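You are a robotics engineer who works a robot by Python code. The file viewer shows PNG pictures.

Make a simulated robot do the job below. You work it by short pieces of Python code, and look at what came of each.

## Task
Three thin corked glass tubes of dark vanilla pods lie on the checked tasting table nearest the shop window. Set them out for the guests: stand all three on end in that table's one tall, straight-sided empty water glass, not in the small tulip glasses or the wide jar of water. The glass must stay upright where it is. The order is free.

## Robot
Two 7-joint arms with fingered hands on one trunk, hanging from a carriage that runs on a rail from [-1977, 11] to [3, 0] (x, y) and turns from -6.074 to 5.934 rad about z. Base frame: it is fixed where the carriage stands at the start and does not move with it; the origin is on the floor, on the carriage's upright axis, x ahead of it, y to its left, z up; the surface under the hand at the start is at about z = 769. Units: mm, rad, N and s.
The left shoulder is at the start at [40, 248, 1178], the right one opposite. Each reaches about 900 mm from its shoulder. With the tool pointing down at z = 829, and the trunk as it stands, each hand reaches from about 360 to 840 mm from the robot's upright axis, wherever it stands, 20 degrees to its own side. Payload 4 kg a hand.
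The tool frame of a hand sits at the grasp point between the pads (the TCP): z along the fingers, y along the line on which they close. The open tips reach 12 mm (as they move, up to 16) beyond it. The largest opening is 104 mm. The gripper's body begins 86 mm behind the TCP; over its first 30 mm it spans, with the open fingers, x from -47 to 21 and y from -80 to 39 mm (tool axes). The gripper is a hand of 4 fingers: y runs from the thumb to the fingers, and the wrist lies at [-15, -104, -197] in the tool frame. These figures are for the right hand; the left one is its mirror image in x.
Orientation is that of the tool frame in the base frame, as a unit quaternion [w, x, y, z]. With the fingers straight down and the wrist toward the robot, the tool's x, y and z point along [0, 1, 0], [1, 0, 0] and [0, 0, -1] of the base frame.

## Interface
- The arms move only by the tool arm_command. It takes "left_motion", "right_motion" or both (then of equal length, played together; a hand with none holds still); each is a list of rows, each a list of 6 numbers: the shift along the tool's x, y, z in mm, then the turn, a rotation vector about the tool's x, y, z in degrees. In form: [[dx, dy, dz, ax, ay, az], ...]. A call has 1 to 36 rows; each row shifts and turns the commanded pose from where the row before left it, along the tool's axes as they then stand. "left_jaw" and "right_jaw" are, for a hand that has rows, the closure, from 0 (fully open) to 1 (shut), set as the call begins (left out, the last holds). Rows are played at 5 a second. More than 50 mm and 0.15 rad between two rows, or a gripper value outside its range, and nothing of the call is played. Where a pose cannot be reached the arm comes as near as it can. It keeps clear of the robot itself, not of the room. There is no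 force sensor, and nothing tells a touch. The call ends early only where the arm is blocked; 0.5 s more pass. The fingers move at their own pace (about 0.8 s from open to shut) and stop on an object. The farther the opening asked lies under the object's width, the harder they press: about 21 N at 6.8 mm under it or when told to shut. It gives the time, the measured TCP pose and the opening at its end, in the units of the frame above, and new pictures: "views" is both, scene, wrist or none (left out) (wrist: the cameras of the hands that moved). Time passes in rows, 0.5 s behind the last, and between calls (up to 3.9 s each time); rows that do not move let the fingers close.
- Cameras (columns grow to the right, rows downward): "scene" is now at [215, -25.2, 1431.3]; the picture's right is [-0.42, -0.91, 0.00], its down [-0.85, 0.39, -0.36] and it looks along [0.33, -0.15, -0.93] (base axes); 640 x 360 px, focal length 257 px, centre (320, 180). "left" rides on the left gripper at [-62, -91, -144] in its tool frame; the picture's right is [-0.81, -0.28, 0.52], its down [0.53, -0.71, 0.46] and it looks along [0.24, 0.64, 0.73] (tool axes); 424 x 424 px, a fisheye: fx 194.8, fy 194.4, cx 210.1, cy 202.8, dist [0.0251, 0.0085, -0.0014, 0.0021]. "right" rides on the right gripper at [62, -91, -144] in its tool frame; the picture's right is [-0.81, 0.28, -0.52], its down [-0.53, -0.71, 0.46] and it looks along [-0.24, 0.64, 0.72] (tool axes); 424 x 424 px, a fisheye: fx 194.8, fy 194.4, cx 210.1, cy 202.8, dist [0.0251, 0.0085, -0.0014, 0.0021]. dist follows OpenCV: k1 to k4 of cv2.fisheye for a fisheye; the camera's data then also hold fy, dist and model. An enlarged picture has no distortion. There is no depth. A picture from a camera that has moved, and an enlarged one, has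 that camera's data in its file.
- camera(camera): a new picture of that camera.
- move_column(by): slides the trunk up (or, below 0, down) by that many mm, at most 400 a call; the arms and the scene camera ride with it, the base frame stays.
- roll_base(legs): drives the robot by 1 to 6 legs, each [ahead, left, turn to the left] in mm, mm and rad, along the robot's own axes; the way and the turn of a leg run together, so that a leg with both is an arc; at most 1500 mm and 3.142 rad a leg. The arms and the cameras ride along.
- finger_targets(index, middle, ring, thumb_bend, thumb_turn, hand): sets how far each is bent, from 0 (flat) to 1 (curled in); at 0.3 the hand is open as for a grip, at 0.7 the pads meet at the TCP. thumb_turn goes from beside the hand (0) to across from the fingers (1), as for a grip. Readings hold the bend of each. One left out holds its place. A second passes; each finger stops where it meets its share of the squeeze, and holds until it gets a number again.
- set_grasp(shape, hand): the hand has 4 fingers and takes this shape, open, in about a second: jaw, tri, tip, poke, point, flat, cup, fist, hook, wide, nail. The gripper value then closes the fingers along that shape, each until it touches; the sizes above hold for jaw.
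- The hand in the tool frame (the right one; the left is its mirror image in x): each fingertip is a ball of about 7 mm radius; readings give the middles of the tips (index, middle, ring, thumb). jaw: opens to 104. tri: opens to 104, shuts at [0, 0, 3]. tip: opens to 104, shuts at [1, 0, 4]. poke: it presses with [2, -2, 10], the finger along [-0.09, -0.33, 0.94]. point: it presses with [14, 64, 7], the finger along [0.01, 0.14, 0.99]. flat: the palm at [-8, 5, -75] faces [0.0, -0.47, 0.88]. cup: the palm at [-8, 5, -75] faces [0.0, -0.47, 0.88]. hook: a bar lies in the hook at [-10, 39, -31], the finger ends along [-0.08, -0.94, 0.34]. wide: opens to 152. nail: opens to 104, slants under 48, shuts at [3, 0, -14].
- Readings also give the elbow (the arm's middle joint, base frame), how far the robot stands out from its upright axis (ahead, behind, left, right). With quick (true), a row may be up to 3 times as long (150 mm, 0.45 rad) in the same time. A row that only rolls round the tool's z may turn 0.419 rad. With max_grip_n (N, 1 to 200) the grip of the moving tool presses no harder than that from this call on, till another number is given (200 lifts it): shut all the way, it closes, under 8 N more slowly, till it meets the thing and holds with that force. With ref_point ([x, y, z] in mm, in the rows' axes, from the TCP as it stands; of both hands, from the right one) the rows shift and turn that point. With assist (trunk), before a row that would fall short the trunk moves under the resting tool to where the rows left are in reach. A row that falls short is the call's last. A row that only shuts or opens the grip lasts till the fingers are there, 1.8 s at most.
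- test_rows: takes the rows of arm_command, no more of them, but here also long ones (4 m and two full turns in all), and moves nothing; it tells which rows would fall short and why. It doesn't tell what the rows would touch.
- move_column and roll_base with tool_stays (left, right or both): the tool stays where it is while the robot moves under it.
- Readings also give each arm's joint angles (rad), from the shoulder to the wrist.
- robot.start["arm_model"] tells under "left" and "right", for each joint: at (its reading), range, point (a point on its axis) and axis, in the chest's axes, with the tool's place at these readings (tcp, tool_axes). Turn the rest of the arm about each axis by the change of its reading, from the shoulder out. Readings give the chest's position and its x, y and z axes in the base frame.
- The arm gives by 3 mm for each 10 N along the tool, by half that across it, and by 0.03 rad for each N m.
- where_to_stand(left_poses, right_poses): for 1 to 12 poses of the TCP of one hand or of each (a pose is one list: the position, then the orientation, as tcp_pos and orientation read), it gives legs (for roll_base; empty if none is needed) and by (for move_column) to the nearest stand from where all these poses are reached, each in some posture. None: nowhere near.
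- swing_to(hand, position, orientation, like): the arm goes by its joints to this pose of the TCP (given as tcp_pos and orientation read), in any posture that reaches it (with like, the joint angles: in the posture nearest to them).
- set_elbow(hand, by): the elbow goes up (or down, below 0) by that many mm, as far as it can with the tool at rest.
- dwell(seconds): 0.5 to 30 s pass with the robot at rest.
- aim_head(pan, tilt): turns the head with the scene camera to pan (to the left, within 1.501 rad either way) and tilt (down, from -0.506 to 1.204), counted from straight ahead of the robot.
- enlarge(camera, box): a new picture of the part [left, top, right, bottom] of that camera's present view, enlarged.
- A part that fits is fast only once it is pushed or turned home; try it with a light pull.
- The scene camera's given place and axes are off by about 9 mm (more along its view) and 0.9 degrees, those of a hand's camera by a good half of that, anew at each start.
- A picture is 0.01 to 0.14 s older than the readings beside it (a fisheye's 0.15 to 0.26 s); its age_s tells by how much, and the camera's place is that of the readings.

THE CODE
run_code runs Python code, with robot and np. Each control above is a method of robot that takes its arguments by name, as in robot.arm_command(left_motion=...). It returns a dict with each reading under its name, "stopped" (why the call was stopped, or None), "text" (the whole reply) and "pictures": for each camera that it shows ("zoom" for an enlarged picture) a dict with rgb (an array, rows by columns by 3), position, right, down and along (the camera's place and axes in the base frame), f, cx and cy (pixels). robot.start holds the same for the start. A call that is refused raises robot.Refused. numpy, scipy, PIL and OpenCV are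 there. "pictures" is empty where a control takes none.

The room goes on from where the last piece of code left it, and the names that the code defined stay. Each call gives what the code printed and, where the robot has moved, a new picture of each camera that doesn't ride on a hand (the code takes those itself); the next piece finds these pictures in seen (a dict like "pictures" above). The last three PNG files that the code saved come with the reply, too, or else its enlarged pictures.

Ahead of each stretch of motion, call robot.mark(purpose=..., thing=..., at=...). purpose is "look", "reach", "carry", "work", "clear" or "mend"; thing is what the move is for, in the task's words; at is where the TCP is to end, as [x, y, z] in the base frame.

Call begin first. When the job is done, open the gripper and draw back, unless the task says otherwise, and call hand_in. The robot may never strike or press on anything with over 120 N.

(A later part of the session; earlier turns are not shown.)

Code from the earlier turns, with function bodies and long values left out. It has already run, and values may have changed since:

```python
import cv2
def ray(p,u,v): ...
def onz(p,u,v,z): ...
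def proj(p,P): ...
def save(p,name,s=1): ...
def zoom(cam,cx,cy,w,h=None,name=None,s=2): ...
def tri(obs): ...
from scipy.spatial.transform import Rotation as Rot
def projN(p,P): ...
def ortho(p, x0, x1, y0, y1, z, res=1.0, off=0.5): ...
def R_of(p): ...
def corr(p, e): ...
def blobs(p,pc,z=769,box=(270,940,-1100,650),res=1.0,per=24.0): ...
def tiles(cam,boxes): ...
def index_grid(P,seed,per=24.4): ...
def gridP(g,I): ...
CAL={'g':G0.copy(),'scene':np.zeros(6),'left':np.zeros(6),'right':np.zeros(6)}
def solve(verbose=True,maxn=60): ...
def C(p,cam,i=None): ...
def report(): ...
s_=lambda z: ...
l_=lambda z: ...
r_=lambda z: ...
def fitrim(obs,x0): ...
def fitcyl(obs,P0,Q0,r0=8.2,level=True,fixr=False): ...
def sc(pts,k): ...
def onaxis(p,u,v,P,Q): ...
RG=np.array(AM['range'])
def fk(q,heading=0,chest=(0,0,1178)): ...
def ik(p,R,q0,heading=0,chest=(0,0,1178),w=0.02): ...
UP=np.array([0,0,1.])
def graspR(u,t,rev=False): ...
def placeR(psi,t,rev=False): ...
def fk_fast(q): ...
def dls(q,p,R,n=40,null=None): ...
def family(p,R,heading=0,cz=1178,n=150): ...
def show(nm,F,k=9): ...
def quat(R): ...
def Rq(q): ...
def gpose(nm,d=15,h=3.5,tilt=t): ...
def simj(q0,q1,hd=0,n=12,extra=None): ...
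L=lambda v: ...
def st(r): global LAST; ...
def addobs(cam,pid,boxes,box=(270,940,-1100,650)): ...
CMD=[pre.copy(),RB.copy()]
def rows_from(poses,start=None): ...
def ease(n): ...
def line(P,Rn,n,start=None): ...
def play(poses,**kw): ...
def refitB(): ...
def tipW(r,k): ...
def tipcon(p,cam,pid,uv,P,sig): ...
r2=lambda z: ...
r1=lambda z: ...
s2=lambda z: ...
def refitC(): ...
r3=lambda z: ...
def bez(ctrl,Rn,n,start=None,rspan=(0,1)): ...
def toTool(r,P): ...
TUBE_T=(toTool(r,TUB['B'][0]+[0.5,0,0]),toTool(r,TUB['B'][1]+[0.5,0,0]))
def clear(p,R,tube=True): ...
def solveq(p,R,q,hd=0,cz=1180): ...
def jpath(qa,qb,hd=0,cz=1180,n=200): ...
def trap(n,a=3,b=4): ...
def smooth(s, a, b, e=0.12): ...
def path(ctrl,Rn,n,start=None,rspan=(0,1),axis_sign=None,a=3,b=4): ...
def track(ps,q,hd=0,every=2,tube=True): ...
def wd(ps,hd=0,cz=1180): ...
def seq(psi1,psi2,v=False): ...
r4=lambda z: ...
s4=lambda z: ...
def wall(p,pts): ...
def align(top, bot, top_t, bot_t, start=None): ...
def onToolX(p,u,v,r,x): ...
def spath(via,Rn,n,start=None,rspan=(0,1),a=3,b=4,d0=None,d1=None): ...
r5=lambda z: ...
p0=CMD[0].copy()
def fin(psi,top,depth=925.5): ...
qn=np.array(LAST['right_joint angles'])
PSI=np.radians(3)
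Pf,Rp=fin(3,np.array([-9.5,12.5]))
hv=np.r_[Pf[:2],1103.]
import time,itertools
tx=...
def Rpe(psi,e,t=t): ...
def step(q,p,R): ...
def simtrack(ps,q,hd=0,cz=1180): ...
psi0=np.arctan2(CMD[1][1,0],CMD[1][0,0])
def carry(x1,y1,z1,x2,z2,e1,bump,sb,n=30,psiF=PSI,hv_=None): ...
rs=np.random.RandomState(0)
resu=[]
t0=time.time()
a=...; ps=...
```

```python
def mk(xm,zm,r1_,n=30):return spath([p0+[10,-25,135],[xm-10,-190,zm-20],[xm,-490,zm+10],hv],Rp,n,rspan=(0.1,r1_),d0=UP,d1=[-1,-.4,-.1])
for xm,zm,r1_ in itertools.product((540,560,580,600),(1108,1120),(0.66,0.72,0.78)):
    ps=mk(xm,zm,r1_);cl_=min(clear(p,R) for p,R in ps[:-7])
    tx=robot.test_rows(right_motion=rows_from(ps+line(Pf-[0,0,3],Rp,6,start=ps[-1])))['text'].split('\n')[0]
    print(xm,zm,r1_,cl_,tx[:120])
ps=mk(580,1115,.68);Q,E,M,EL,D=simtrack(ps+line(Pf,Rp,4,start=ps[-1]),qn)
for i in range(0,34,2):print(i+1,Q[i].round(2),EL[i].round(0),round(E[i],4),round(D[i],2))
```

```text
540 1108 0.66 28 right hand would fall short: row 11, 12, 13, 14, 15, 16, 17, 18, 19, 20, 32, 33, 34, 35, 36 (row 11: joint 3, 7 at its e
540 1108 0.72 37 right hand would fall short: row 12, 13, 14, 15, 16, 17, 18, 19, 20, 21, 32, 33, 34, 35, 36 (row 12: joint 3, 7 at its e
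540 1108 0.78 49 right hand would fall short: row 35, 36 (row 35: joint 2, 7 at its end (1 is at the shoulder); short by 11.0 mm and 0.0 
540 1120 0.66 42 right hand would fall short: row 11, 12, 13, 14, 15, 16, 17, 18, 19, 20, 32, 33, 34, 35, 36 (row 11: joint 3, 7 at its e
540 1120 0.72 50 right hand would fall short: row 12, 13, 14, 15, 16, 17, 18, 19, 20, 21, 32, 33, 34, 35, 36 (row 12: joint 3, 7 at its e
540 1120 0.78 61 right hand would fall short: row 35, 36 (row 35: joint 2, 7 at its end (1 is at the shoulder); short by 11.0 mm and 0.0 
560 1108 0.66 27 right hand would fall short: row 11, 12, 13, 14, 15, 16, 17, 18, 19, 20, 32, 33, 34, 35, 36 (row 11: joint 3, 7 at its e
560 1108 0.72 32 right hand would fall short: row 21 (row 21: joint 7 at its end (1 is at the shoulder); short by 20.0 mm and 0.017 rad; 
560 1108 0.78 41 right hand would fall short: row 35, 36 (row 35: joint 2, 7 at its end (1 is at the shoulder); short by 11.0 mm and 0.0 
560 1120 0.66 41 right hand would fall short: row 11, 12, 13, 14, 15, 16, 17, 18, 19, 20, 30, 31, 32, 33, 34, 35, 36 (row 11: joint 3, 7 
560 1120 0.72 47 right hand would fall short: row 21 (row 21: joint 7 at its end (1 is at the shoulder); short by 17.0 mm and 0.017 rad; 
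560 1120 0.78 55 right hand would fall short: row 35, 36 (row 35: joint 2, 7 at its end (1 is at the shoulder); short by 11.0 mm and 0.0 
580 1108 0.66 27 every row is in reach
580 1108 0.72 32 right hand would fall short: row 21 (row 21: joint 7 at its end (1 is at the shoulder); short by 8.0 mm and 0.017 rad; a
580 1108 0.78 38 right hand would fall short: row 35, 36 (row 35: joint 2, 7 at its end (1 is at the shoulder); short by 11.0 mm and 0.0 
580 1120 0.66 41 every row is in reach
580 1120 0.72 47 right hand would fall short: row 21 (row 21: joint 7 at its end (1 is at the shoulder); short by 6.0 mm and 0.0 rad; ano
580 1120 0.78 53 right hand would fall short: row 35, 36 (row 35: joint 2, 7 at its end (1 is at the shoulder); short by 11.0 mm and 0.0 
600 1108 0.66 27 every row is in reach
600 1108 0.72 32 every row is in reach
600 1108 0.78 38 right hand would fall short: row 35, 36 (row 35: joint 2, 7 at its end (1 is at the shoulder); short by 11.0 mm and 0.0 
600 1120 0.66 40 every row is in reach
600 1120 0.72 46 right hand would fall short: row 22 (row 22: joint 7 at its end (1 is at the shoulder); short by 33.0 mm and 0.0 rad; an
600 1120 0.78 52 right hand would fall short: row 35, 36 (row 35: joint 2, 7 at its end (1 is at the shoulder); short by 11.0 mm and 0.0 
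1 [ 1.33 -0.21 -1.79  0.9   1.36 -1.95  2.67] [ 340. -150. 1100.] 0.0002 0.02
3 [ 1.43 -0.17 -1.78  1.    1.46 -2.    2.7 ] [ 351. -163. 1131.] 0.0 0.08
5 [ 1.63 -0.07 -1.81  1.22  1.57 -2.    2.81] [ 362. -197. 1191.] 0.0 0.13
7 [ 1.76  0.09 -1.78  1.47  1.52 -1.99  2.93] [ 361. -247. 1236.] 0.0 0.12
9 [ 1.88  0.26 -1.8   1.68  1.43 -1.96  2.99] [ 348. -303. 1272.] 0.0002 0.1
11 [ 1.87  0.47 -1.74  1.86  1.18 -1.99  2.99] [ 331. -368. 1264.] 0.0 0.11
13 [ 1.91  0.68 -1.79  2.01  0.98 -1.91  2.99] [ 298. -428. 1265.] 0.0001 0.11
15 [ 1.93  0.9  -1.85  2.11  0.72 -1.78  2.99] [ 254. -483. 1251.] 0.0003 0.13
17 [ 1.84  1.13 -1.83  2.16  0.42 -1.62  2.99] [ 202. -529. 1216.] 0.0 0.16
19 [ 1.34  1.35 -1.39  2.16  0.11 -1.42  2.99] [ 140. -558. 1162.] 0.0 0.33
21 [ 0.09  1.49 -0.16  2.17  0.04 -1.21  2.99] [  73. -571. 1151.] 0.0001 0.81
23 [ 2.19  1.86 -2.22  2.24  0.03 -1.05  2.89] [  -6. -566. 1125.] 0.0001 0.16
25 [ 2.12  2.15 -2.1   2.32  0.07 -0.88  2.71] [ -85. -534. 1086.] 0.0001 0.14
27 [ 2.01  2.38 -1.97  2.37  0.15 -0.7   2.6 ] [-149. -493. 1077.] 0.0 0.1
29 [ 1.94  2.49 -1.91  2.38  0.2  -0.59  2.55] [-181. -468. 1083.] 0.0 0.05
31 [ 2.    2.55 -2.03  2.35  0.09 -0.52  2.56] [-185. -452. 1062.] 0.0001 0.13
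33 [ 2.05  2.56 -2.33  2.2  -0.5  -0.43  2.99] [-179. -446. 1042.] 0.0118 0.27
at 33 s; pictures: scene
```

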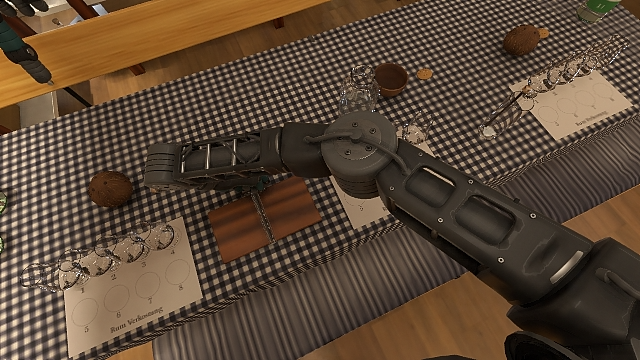

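```python
lo=np.array([500,-220,1040,520,1100,.35,0,.2]);hi=np.array([700,-40,1150,700,1150,.9,1.1,.6])
def evalp(par):
    ps=carry(*par);a=np.array(rows_from(ps))
    pen=max(0,np.linalg.norm(a[:,3:],axis=1).max()-8.3)+max(0,np.linalg.norm(a[:,:3],axis=1).max()-48)*.2
    Q,E,M,EL,D=simtrack(ps+line(Pf,Rp,4,start=ps[-1]),qn)
    cl_=min(clear(p,R) for p,R in ps[8:-7:2])
    return D.max()+pen+E.max()*50+max(0,40-cl_)*.02+max(0,EL[-1][2]-1000)*.005+0.1*par[6],D.max(),E.max(),cl_,EL[-1],Q[-1]
best=[(evalp(p_),p_) for p_ in map(np.array,([552.5,-188.9,1119.18,541.81,1114.03,.61,.33,.36],[610.87,-101.59,1112.64,553.42,1102.55,.55,.21,.31],[526.63,-137.25,1104.24,592.02,1105.7,.68,.52,.4]))]
t0=time.time()
while time.time()-t0<50:
    best.sort(key=lambda o:o[0][0]);best=best[:6];b=best[rs.randint(min(3,len(best)))][1]
    par=np.clip(b+(hi-lo)*rs.randn(8)*.12*(rs.rand(8)<.5),lo,hi);best.append((evalp(par),par))
best.sort(key=lambda o:o[0][0])
for e_,par in best[:5]:
    ps=carry(*par);print(np.round(e_[:4],3),e_[4].round(0),e_[5].round(2),par.round(2).tolist(),robot.test_rows(right_motion=rows_from(ps+line(Pf-[0,0,3],Rp,6,start=ps[-1])))['text'].split('\n')[0][:140])
```

```text
[ 0.6    0.553  0.    40.   ] [-157. -370.  951.] [-0.78  0.32  0.77  2.12 -0.08 -0.27  2.26] [500.0, -216.15, 1133.58, 577.05, 1100.0, 0.67, 0.26, 0.31] every row is in reach
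[ 0.6    0.553  0.    40.   ] [-157. -370.  951.] [-0.78  0.32  0.77  2.12 -0.08 -0.27  2.26] [500.0, -216.15, 1133.58, 577.05, 1100.0, 0.67, 0.26, 0.31] every row is in reach
[ 0.6    0.553  0.    43.   ] [-157. -369.  950.] [-0.78  0.32  0.77  2.12 -0.08 -0.27  2.26] [500.0, -220.0, 1133.58, 584.5, 1102.92, 0.67, 0.26, 0.31] every row is in reach
[ 0.603  0.557  0.    43.   ] [-157. -369.  950.] [-0.78  0.32  0.77  2.12 -0.08 -0.27  2.26] [500.0, -220.0, 1133.58, 584.5, 1102.92, 0.67, 0.26, 0.33] every row is in reach
[ 0.605  0.558  0.    43.   ] [-157. -369.  950.] [-0.78  0.32  0.77  2.12 -0.08 -0.27  2.26] [500.0, -216.15, 1133.58, 584.5, 1102.92, 0.67, 0.26, 0.31] every row is in reach
at 33 s; pictures: scene
```

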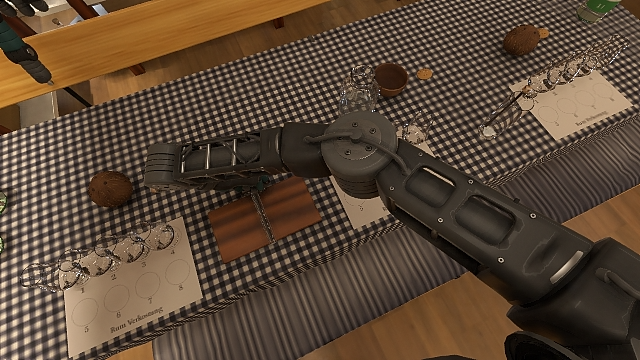

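```python
par=[502,-220,1133,584,1105,0.67,0.27,0.31]
ps=carry(*par);print([clear(p,R) for p,R in ps]);print(np.array([p+R@TUBE_T[1] for p,R in ps]).round(0).T)
tx=robot.test_rows(right_motion=rows_from(ps+line(Pf-[0,0,3],Rp,6,start=ps[-1])))['text'];print(tx);assert tx.startswith('every')
robot.mark(purpose='carry',thing='second vanilla tube to the tall glass',at=L(Pf.round(1)))
r=play(ps)
w=robot.camera(camera='right')['pictures']['right'];save(w,'a.png',2.5)
zs7=zoom('scene',540,80,200,name='c.png')
```

```text
[104, 117, 129, 147, 149, 153, 156, 140, 127, 118, 112, 112, 114, 114, 82, 56, 44, 38, 44, 70, 104, 127, 134, 115, 78, 42, 20, 15, 14, 13]
[[ 342.  343.  344.  347.  351.  354.  358.  364.  370.  378.  390.  405.  424.  448.  476.  506.  537.  564.  583.  593.  588.  568.  538.  505.  471.  436.
   407.  386.  372.  365.]
 [  44.   44.   40.   31.   15.   -7.  -33.  -61.  -89. -117. -147. -179. -211. -243. -275. -306. -337. -370. -404. -441. -479. -511. -536. -557. -574. -590.
  -602. -611. -618. -621.]
 [ 802.  821.  846.  877.  903.  925.  943.  960.  974.  985.  994. 1001. 1004. 1004. 1001.  996.  990.  983.  976.  968.  962.  959.  959.  960.  962.  962.
   962.  962.  961.  960.]]
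every row is in reach
right fingertips at the last pose, as now bent (base frame): [[366.0, -634.0, 930.0], [363.0, -634.0, 913.0], [295.0, -618.0, 909.0], [362.0, -606.0, 922.0]]
stopped None | t 40.7 | tcp [359.9, -622.5, 1103.5] [-0.015, 0.766, 0.021, 0.643] w 10.8
  q [-0.866, 0.511, 1.157, 2.382, 0.463, -0.668, 2.063] elbow [-155.6, -435.5, 992.7] chest [0.7, 0.1, 1179.0] base [3.6, -4.1, -0.002]
  tips [[8.7, 11.9, 4.4], [-8.4, 12.1, 4.1], [-24.6, -3.9, -65.5], [0.0, -16.3, 2.9]] bend [0.67, 0.67, 1.0, 0.65, 1.0]
  meas-cmd [-0.2 -0.6  0.5] [-0.23 -0.03 -0.05]
at 41 s; pictures: scene, a.png, c.png
```

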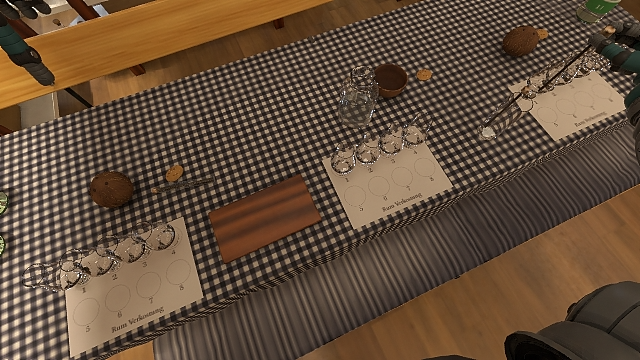

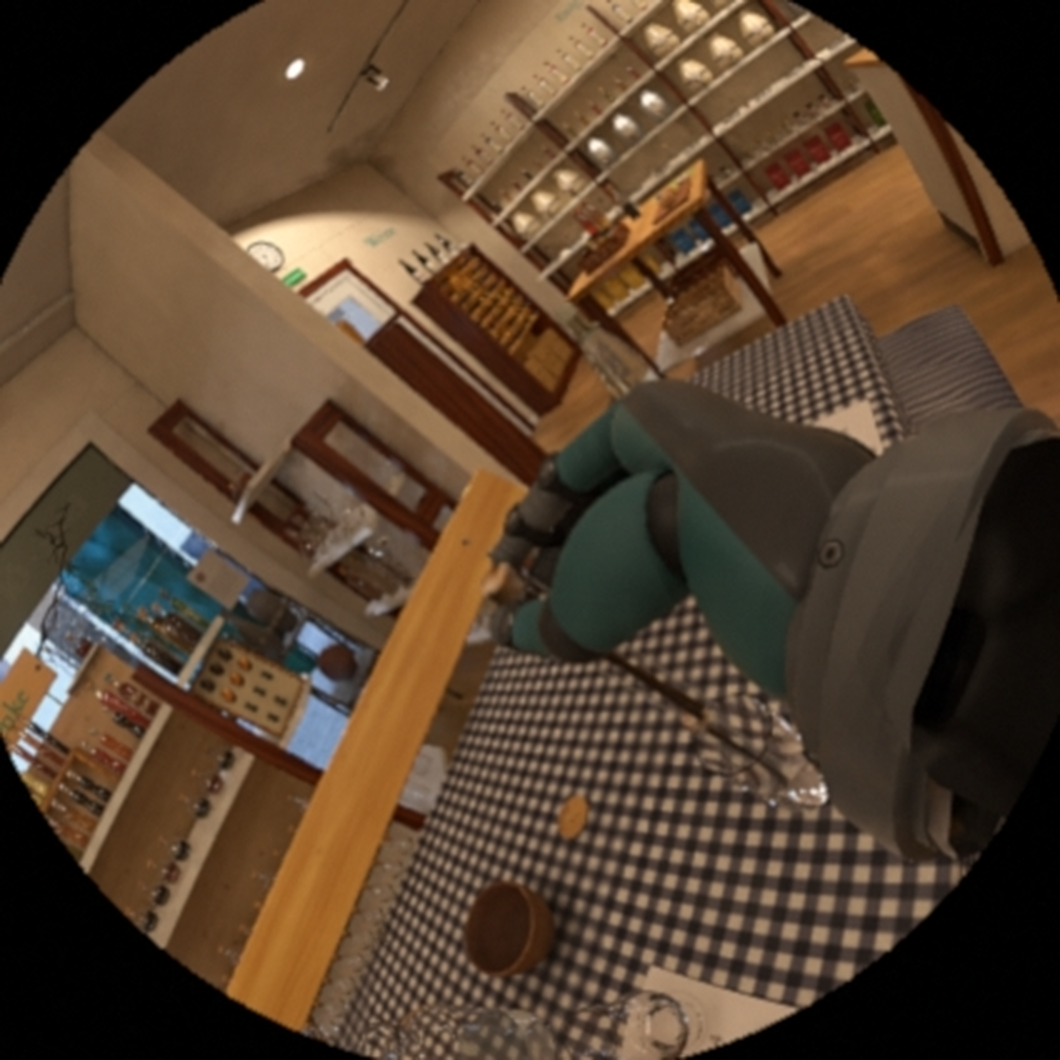

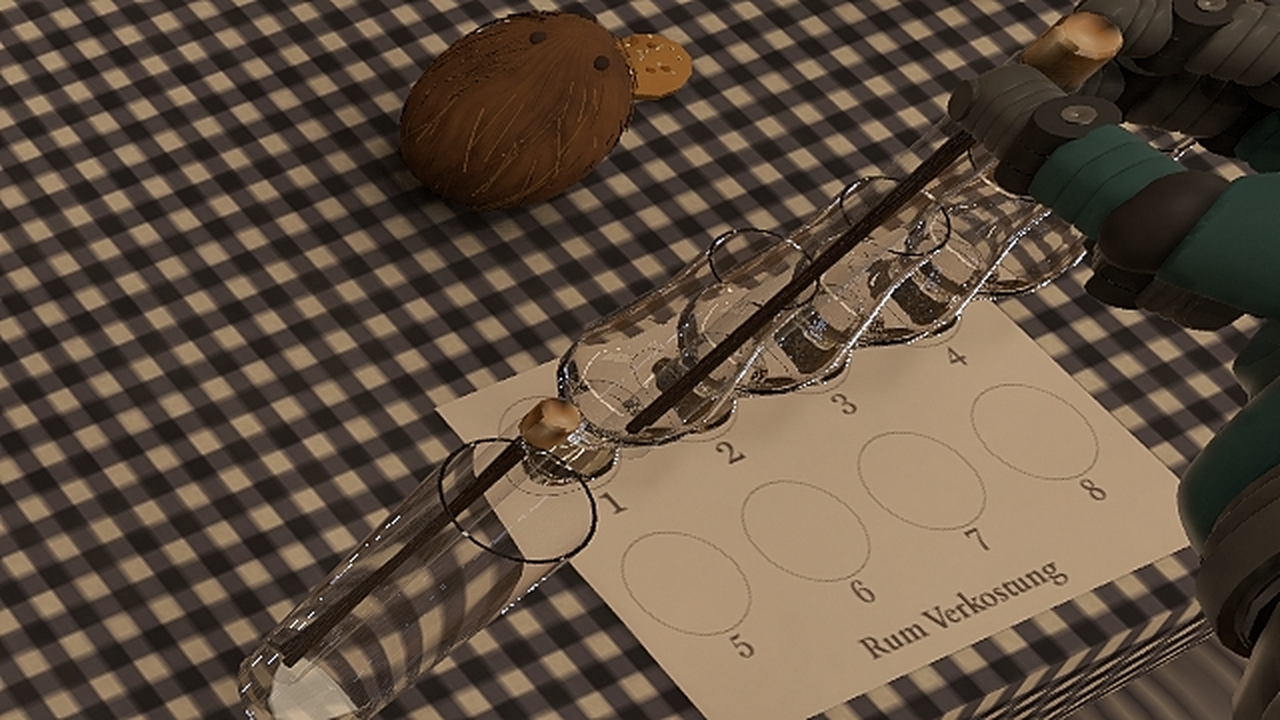

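```python
T6=addobs('right','right6',[[250,310,350,410],[200,260,290,350],[160,300,240,380],[290,110,360,180]],box=(270,940,-1450,100))
TS6=addobs('scene','scene6',[[400,20,613,140],[250,40,463,160]])
solve(False);print(CAL['g'].round(2),CAL['right'].round(3),CAL['right6'].round(3),CAL['scene6'].round(3))
r6=lambda z:C(z,'right','right6');s6=lambda z:C(z,'scene','scene6')
za=zoom('right',275,282,76,name='a.png',s=2.5)
zd=zoom('scene',540,85,80,name='b.png')
ze=zoom('scene',588,48,80,name='c.png')
zb=robot.enlarge(camera='right',box=[180,200,290,310])['pictures']['zoom']
```

```text
[(82, [-0.8, -0.3]), (159, [0.0, 0.9]), (128, [-0.1, 1.3]), (80, [5.3, -3.0])]
[(235, [-0.3, -0.3]), (305, [-0.5, 0.3])]
[576.21 -99.43 766.17  -0.04  24.4   24.4 ] [ 1.672  2.68  -9.652 -0.001  0.     0.01 ] [-1.454  0.584 -0.212  0.002  0.006  0.002] [ 0.586 -0.448  0.445  0.    -0.001  0.001]
at 41 s; pictures: a.png, b.png, c.png
```

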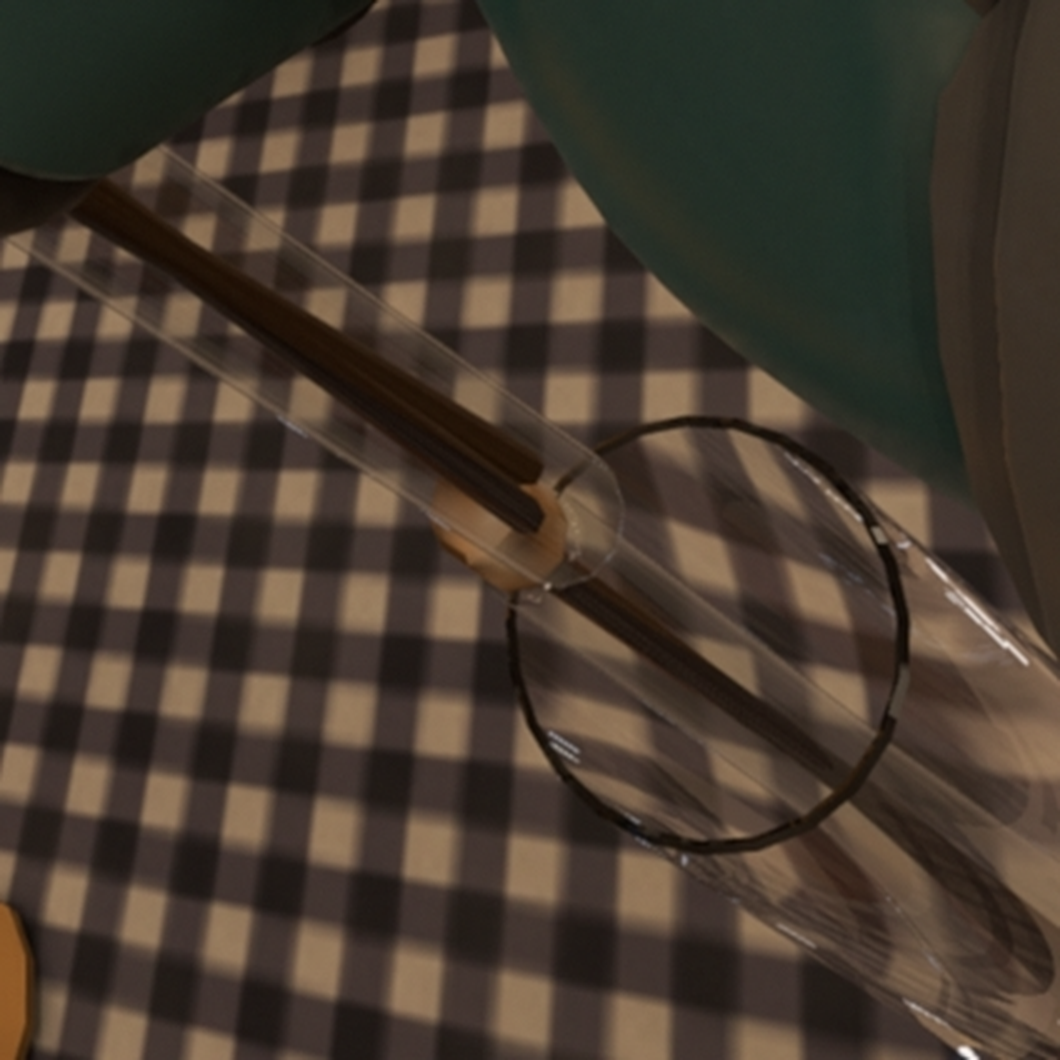

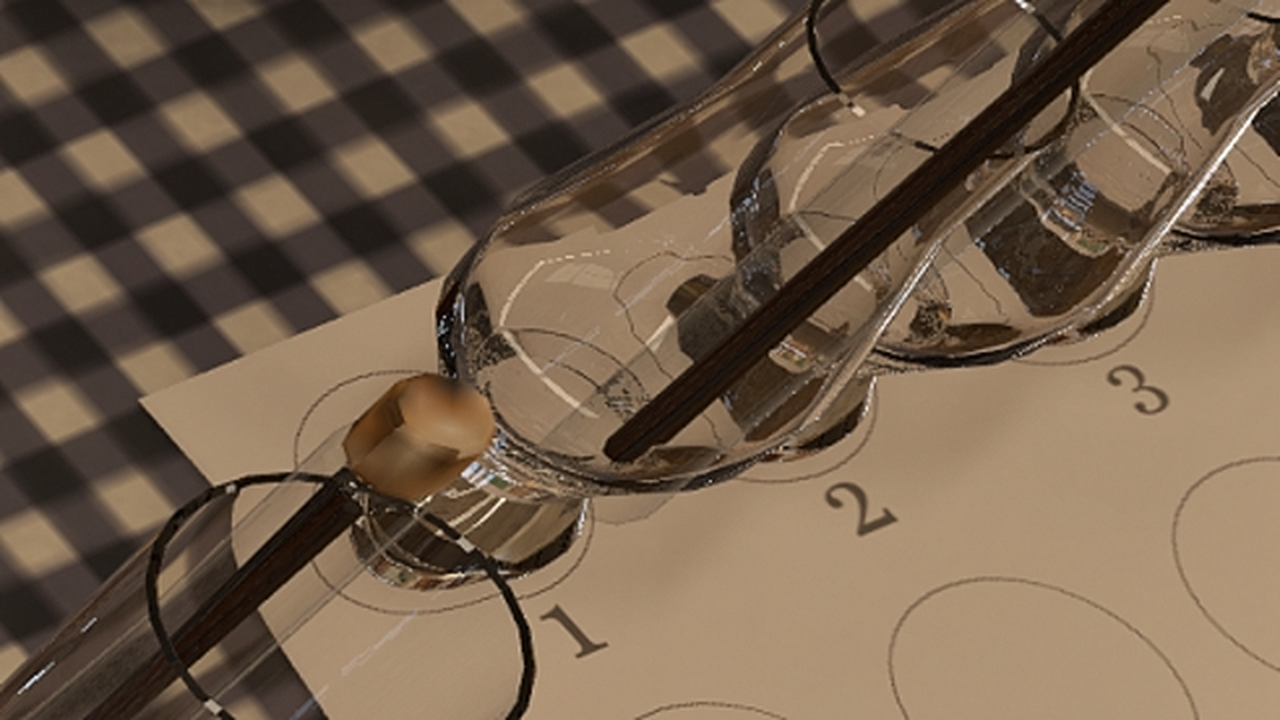

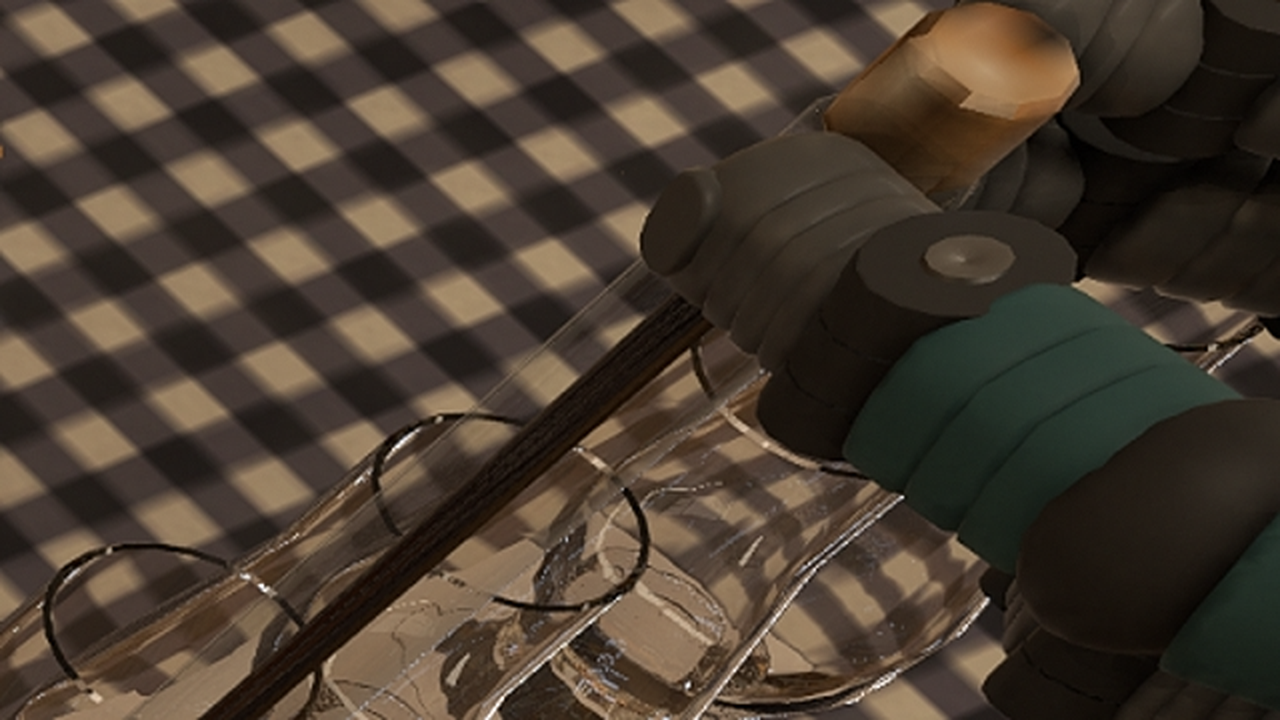

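```python
r=LAST
f=fitcyl([(s6(zd),sc([(540,443),(720,277),(900,117),(645,512),(800,395)],2)),(s6(ze),sc([(638,262),(440,440),(765,372),(500,584)],2)),(r6(za),sc([(165,148),(400,323),(595,455),(8,240),(290,425),(520,578)],2.5))],[363,-620,1115],[363,-620,955],level=False)
print(f[0].round(1),f[1].round(1),round(f[2],2),np.round(f[3],1))
e=[onaxis(s6(ze),995/2,58/2,*f[:2]),onaxis(s6(zd),592/2,478/2,*f[:2]),onaxis(r6(za),565/2.5,518/2.5,*f[:2])];print(np.round(e,1))
print('in tool',[toTool(r,x).round(1) for x in e])
rimR6=sc([(511,620),(560,488),(690,421),(790,447),(878,535),(903,650),(860,780),(720,847),(620,822),(545,745)],2.5)
rimS6=sc([(153,595),(213,707),(527,650),(467,542),(300,477),(230,487)],2)
print(fitrim([(r6(za),rimR6),(s6(zd),rimS6)],[377,-628,909,28]))
print('T1 top',onz(s6(zd),446/2,418/2,938),onz(r6(za),478/2.5,522/2.5,938))
f1=fitcyl([(s6(zd),sc([(340,428),(235,522),(30,700),(420,530),(265,650)],2)),(r6(za),sc([(625,543),(860,715),(520,620),(700,735)],2.5))],[387,-635,938],[387,-635,778],level=False,fixr=True,r0=8.6);print(f1)
```

```text
[ 360.2 -619.3 1115. ] [ 361.8 -626.   955. ] 8.64 [-0.3  0.3  0.3 -0.5  0.8 -0.  -0.2  0.3 -0.6  0.1 -0.5  0.3 -0.1 -0.1  0.1]
[[ 360.2 -619.4 1112.3]
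 [ 361.9 -626.1  952.9]
 [ 361.8 -626.   955.2]]
in tool [array([ 8.8, -3. , -1.1]), array([-148.1,    3. ,   27.9]), array([-145.8,    3. ,   27.5])]
(array([ 372.04289008, -632.46796439,  905.59788082,   27.97889119]), np.float64(0.5242064536319866))
T1 top [ 384.18515863 -633.32140026  938.        ] [ 385.27582786 -632.72275475  938.        ]
(array([ 383.37643019, -632.61688859,  938.        ]), array([ 393.78193219, -642.32913309,  778.        ]), np.float64(8.67190591186488), array([ 0.76940229,  0.33473413,  0.07316478,  0.86539247,  0.31388484, -0.04842467, -0.2180139 ,  0.06836491, -0.36085705,  0.35952956]))
at 41 s; pictures: none, as the robot has not moved
```

```python
G2=np.array([372.2,-632.4,0])
top=np.array([360.2,-619.4,1113.5]);bot=np.array([361.85,-626.0,954.0])
TT2=(toTool(r,top),toTool(r,bot))
Pf,Rf=align(top,bot,G2+[-12.3,11.8,938.5],G2+[-7.0,12.5,779.]);print(Pf)
off=np.array(r['right_tcp_pos'])-CMD[0]
for k in (0,1,3):
    W=Pf+off+Rf@np.array(r['right_fingertips'][k]);print(k,W.round(1),'to T1',np.linalg.norm(W[:2]-[385.5,-633.8]).round(1))
ps=path([[Pf[0],Pf[1],CMD[0][2]-15],[Pf[0],Pf[1],CMD[0][2]-40],Pf],Rf,12,rspan=(0,0.3),a=2,b=4)
for p,R in ps:print((p+off+R@TT2[1]-G2).round(1),end=' ')
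tx=robot.test_rows(right_motion=rows_from(ps))['text'];print(tx);assert tx.startswith('every')
r=play(ps)
za=zoom('right',225,250,130,name='a.png',s=2.5)
zc=zoom('scene',512,110,112,name='c.png')
```

```text
[ 360.05205328 -622.59813627  927.95374776]
0 [ 366.1 -635.1  935.9] to T1 19.4
1 [ 363.3 -634.7  919. ] to T1 22.2
3 [ 361.8 -606.8  928.7] to T1 35.9
[ -9.6   8.5 947.5] [ -8.5  10.4 934.6] [ -7.5  12.4 915.2] [ -7.1  13.2 895.7] [ -7.1  13.1 876.3] [ -7.1  13.1 856.8] [ -7.1  13.1 837.4] [ -7.1  13.1 817.9] [ -7.1  13.1 802.4] [ -7.1  13.1 790.7] [ -7.1  13.1 782.9] [ -7.1  13.1 779. ] every row is in reach
right fingertips at the last pose, as now bent (base frame): [[366.0, -634.0, 936.0], [363.0, -634.0, 919.0], [292.0, -622.0, 914.0], [362.0, -607.0, 929.0]]
stopped None | t 43.5 | tcp [361.0, -623.2, 927.6] [-0.032, 0.758, 0.006, 0.651] w 12.3
  q [-0.716, 0.253, 0.799, 2.129, 0.216, -0.284, 1.948] elbow [-146.7, -351.7, 930.4] chest [-1.1, -0.9, 1177.2] base [3.5, -4.1, -0.002]
  tips [[8.7, 11.9, 4.4], [-9.3, 12.0, 2.7], [-24.6, -3.9, -65.5], [0.0, -16.3, 2.9]] bend [0.67, 0.67, 1.0, 0.64, 1.0]
  meas-cmd [ 0.9 -0.6 -0.4] [-0.22  0.06 -0.2 ]
at 43 s; pictures: scene, a.png, c.png
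```

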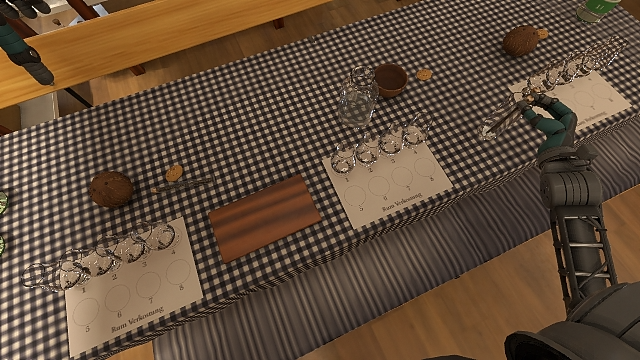

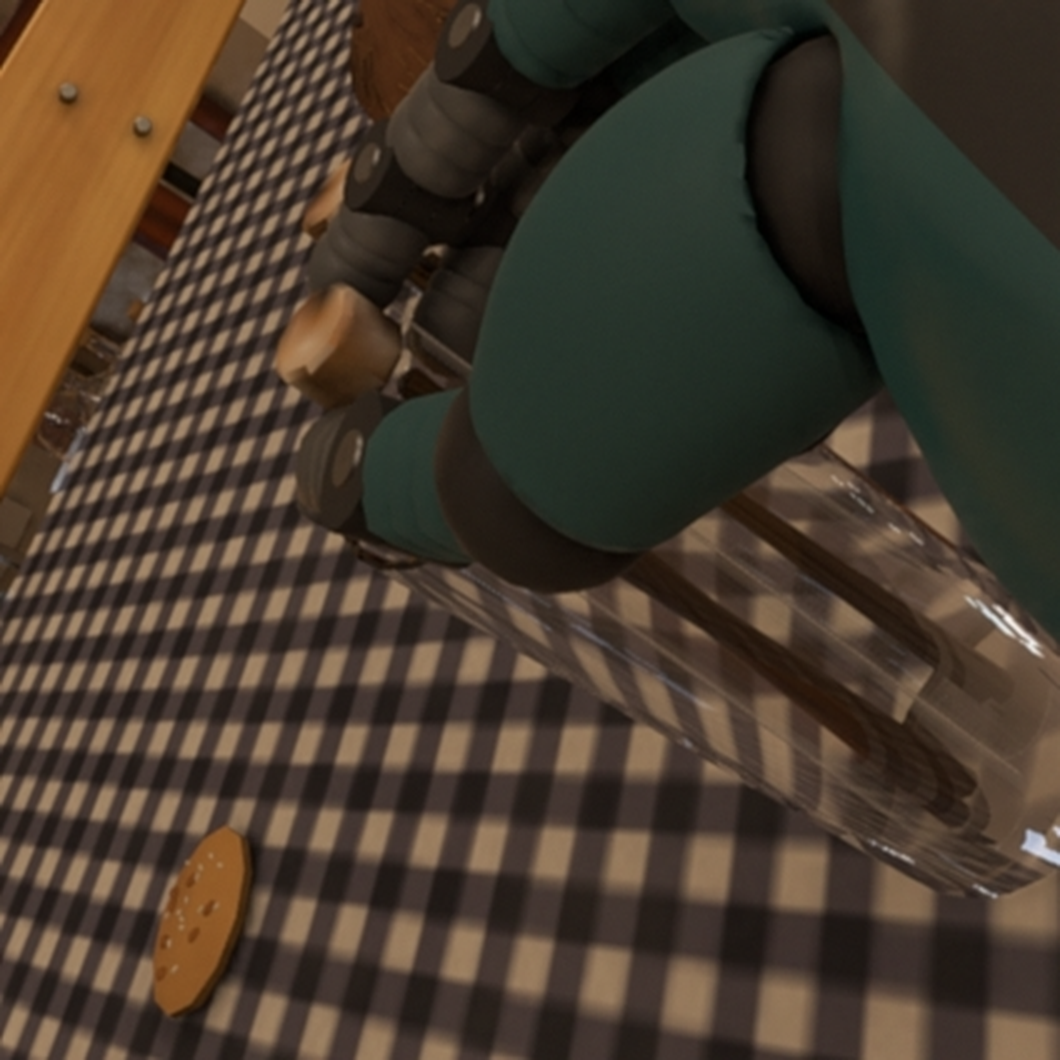

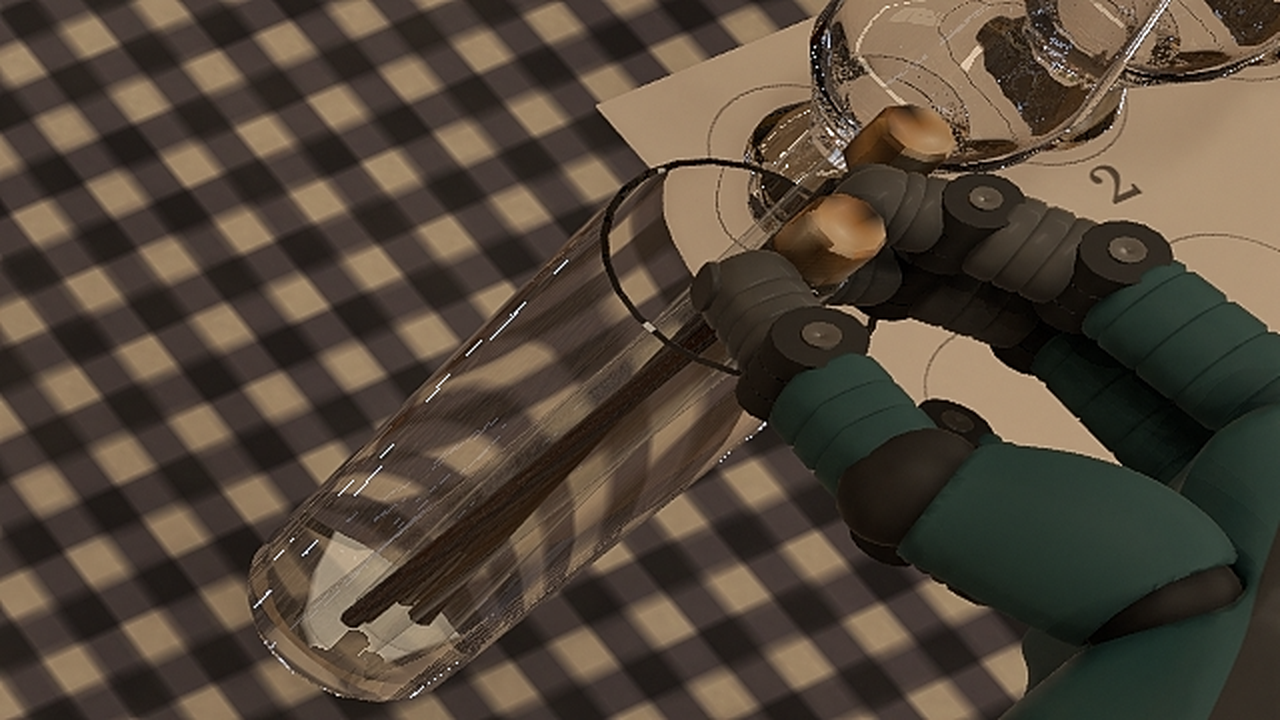

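```python
sN=lambda z:C(z,'scene','scene6')
print('rim',[np.linalg.norm(onz(sN(zc),u/2,v/2,905.7)[:2]-G2[:2]).round(1) for u,v in[(606,245),(650,327),(735,371),(690,162),(662,170)]])
print('T1 top',onz(sN(zc),920/2,132/2,938)-G2,'T2 top',onz(sN(zc),851/2,225/2,938)-G2,tri([(sN(zc),851/2,225/2),(C(za,'right'),310/2.5,325/2.5)]))
for nm,u,v in(('T1 old pod end',335,556),('T1 new',422,617),('T2',352,620)):print(nm,(onz(sN(zc),u/2,v/2,788)-G2).round(1))
zd=zoom('scene',492,128,48,name='a.png')
ze=zoom('scene',528,97,48,name='b.png')
zg=zoom('right',268,278,70,name='c.png',s=2.5)
```

```text
rim [np.float64(27.8), np.float64(28.3), np.float64(28.4), np.float64(27.4), np.float64(27.0)]
T1 top [  0.41929275 -17.34003358 938.        ] T2 top [-11.53740697  11.2842507  938.        ] (array([ 359.7, -617.6,  941.9]), [0.8, 0.8])
T1 old pod end [  9.4  14.1 788. ]
T1 new [-14.2   5.8 788. ]
T2 [ -7.4  22.  788. ]
at 43 s; pictures: a.png, b.png, c.png
```

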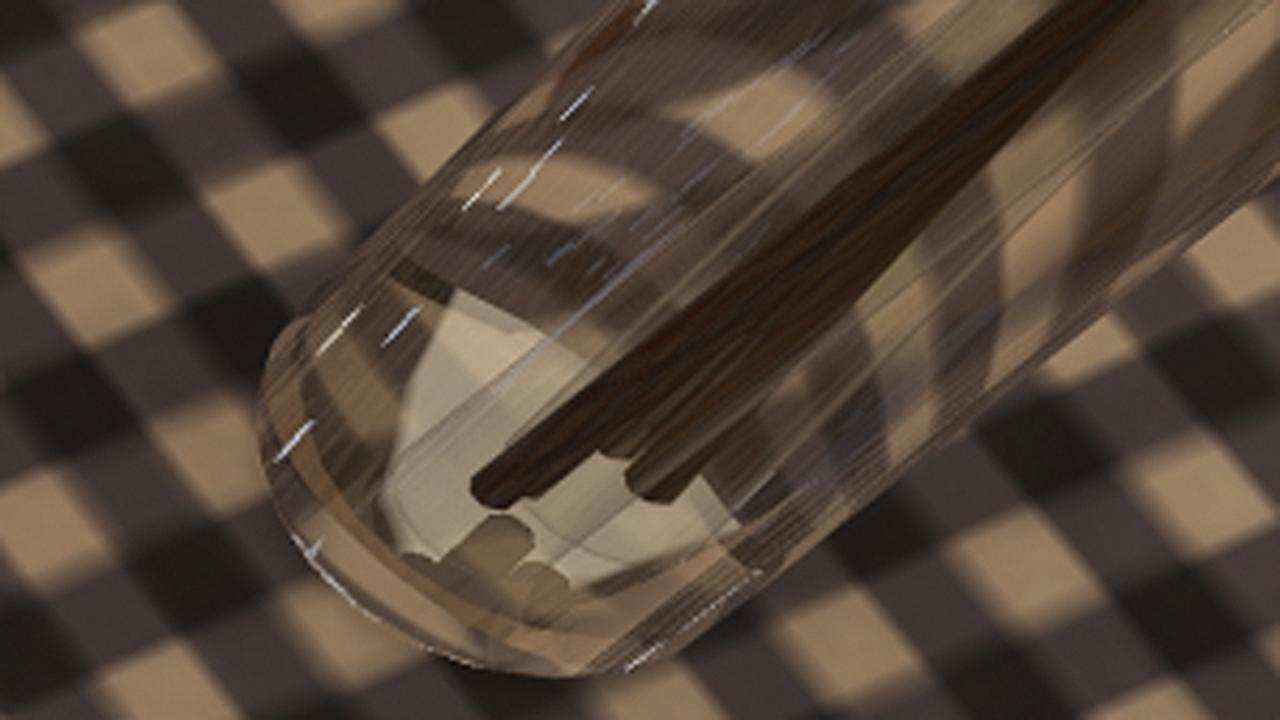

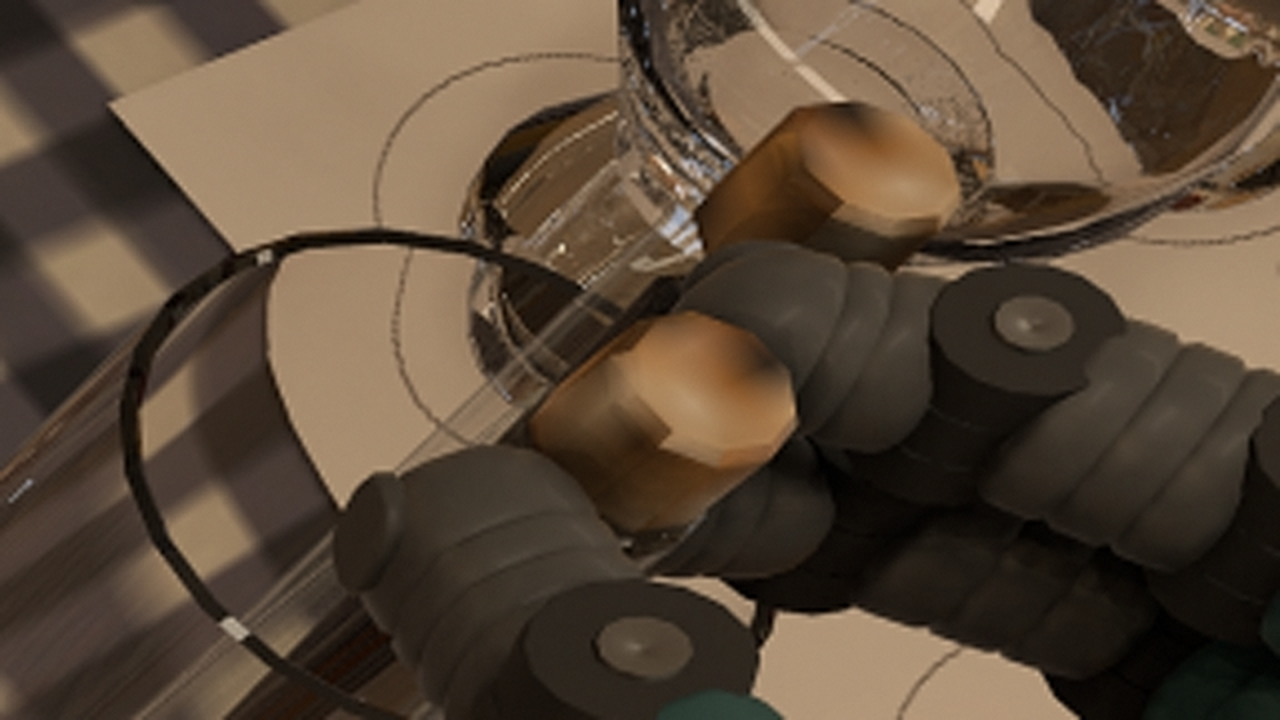

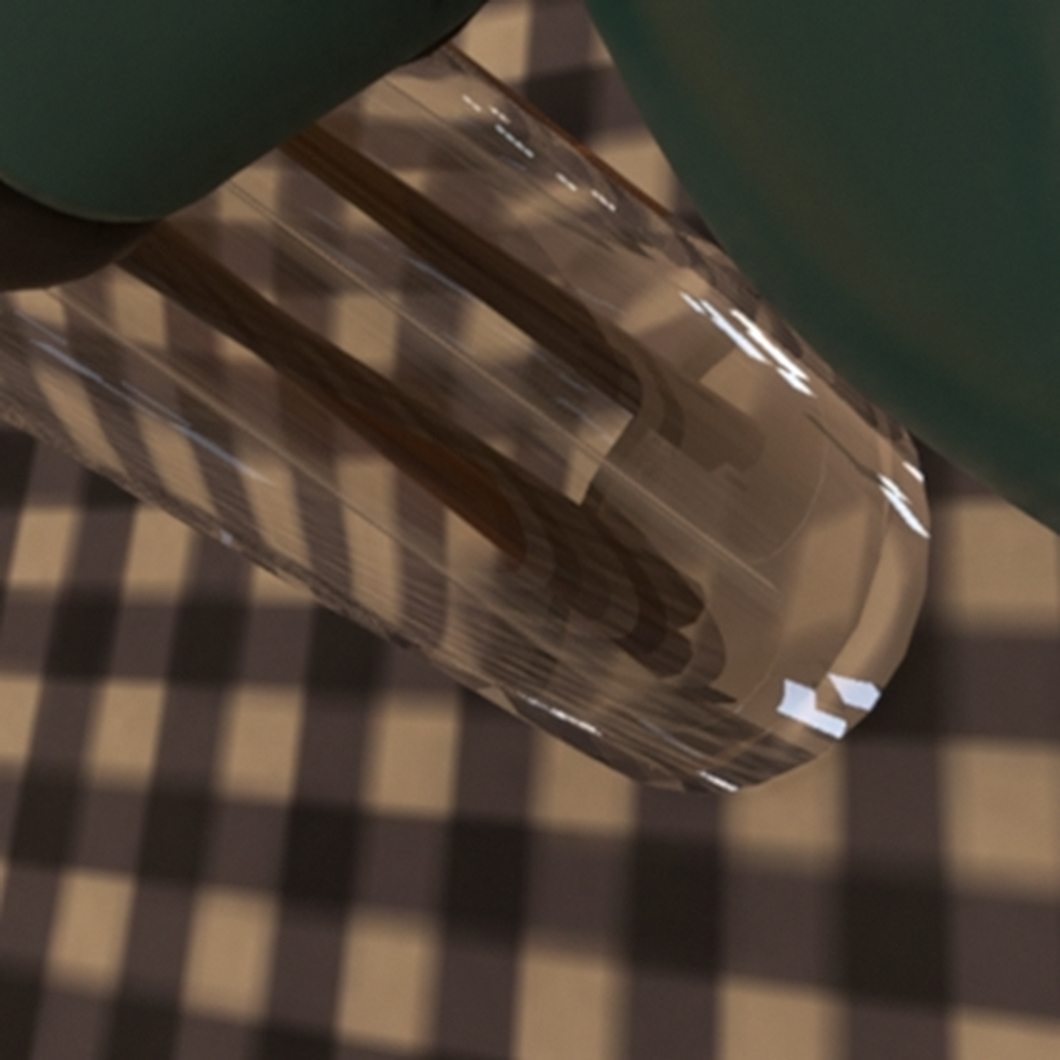

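```python
rN=lambda z:C(z,'right')
zh=zoom('right',197,222,50,name='a.png',s=2.5)
for nm,a_,b_ in(('T1 bot',(640,505),(765,487)),('T2 bot',(462,510),(662,672))):
    print(nm,tri([(sN(zd),a_[0]/2,a_[1]/2),(rN(zg),b_[0]/2.5,b_[1]/2.5)]),(onz(sN(zd),a_[0]/2,a_[1]/2,779)-G2).round(1),(onz(rN(zg),b_[0]/2.5,b_[1]/2.5,779)-G2).round(1))
for z_ in(934,938,942):print('T1 top',(onz(sN(ze),880/2,165/2,z_)-G2).round(1),'T2 top',(onz(sN(ze),708/2,388/2,z_)-G2).round(1))
for k in (0,1,3):print(k,(tipW(r,k)-G2).round(1))
def overlay(p,pts,name,s=2.5,g=0.7):
    im=cv2.resize(p['rgb'],None,fx=s,fy=s,interpolation=cv2.INTER_CUBIC);im=(255*(im/255.)**g).astype(np.uint8).copy()
    for P,col in pts:
        for uv in projN(p,P)*s:cv2.circle(im,(int(uv[0]),int(uv[1])),2,col,-1)
    save(im,name)
def circ(c,rad,n=24):
    a=np.linspace(0,2*np.pi,n,endpoint=False);return np.array(c)+np.c_[rad*np.cos(a),rad*np.sin(a),0*a]
overlay(rN(zh),[(circ(G2+[0.4,-17.3,938],7.5),(255,0,0)),(circ(G2+[-11.5,11.3,938],7.5),(0,255,0))],'a.png')
```

```text
T1 bot (array([ 358.6, -630.6,  780.9]), [0.5, 0.5]) [-13.6   0.5 779. ] [-11.9   0.7 779. ]
T2 bot (array([ 366.1, -608.7,  786.1]), [1.4, 1.4]) [ -5.6  18.7 779. ] [  0.1  20.3 779. ]
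T1 top [  1.7 -22.8 934. ] T2 top [-10.3   6.9 934. ]
T1 top [  0.4 -17.6 938. ] T2 top [-11.5  11.8 938. ]
T1 top [ -0.9 -12.5 942. ] T2 top [-12.6  16.7 942. ]
0 [ -4.9  -2.7 935.1]
1 [ -9.3  -2.3 917.5]
3 [ -9.2  25.6 927.8]
at 43 s; pictures: a.png
```

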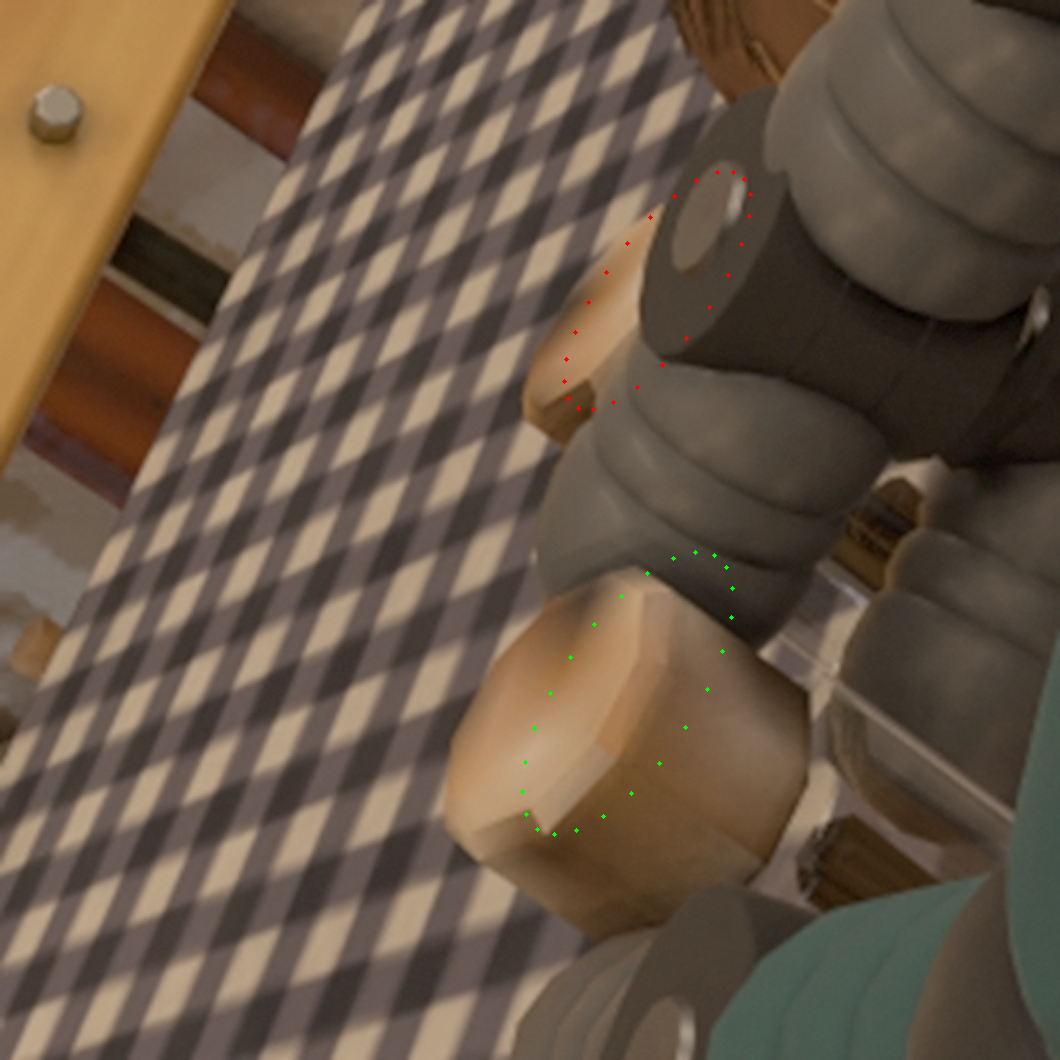

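```python
robot.mark(purpose='clear',thing='second vanilla tube in the tall glass',at=[330.,-622.,980.])
r=robot.finger_targets(index=0.66,middle=0.66,thumb_bend=0.57,hand='right');st(r)
zc=zoom('scene',512,110,112,name='c.png')
za=zoom('right',225,250,130,name='a.png',s=2.5)
```

```text
stopped None | t 44.7 | tcp [360.9, -623.4, 927.7] [-0.032, 0.758, 0.006, 0.651] w 23.9
  q [-0.716, 0.255, 0.799, 2.129, 0.218, -0.286, 1.95] elbow [-146.7, -351.7, 930.4] chest [-1.0, -0.9, 1177.2] base [3.5, -4.1, -0.002]
  tips [[8.7, 11.9, 4.4], [-8.3, 10.9, 3.9], [-24.6, -3.9, -65.5], [-2.5, -25.6, 2.3]] bend [0.67, 0.67, 1.0, 0.58, 1.0]
at 45 s; pictures: scene, c.png, a.png
```

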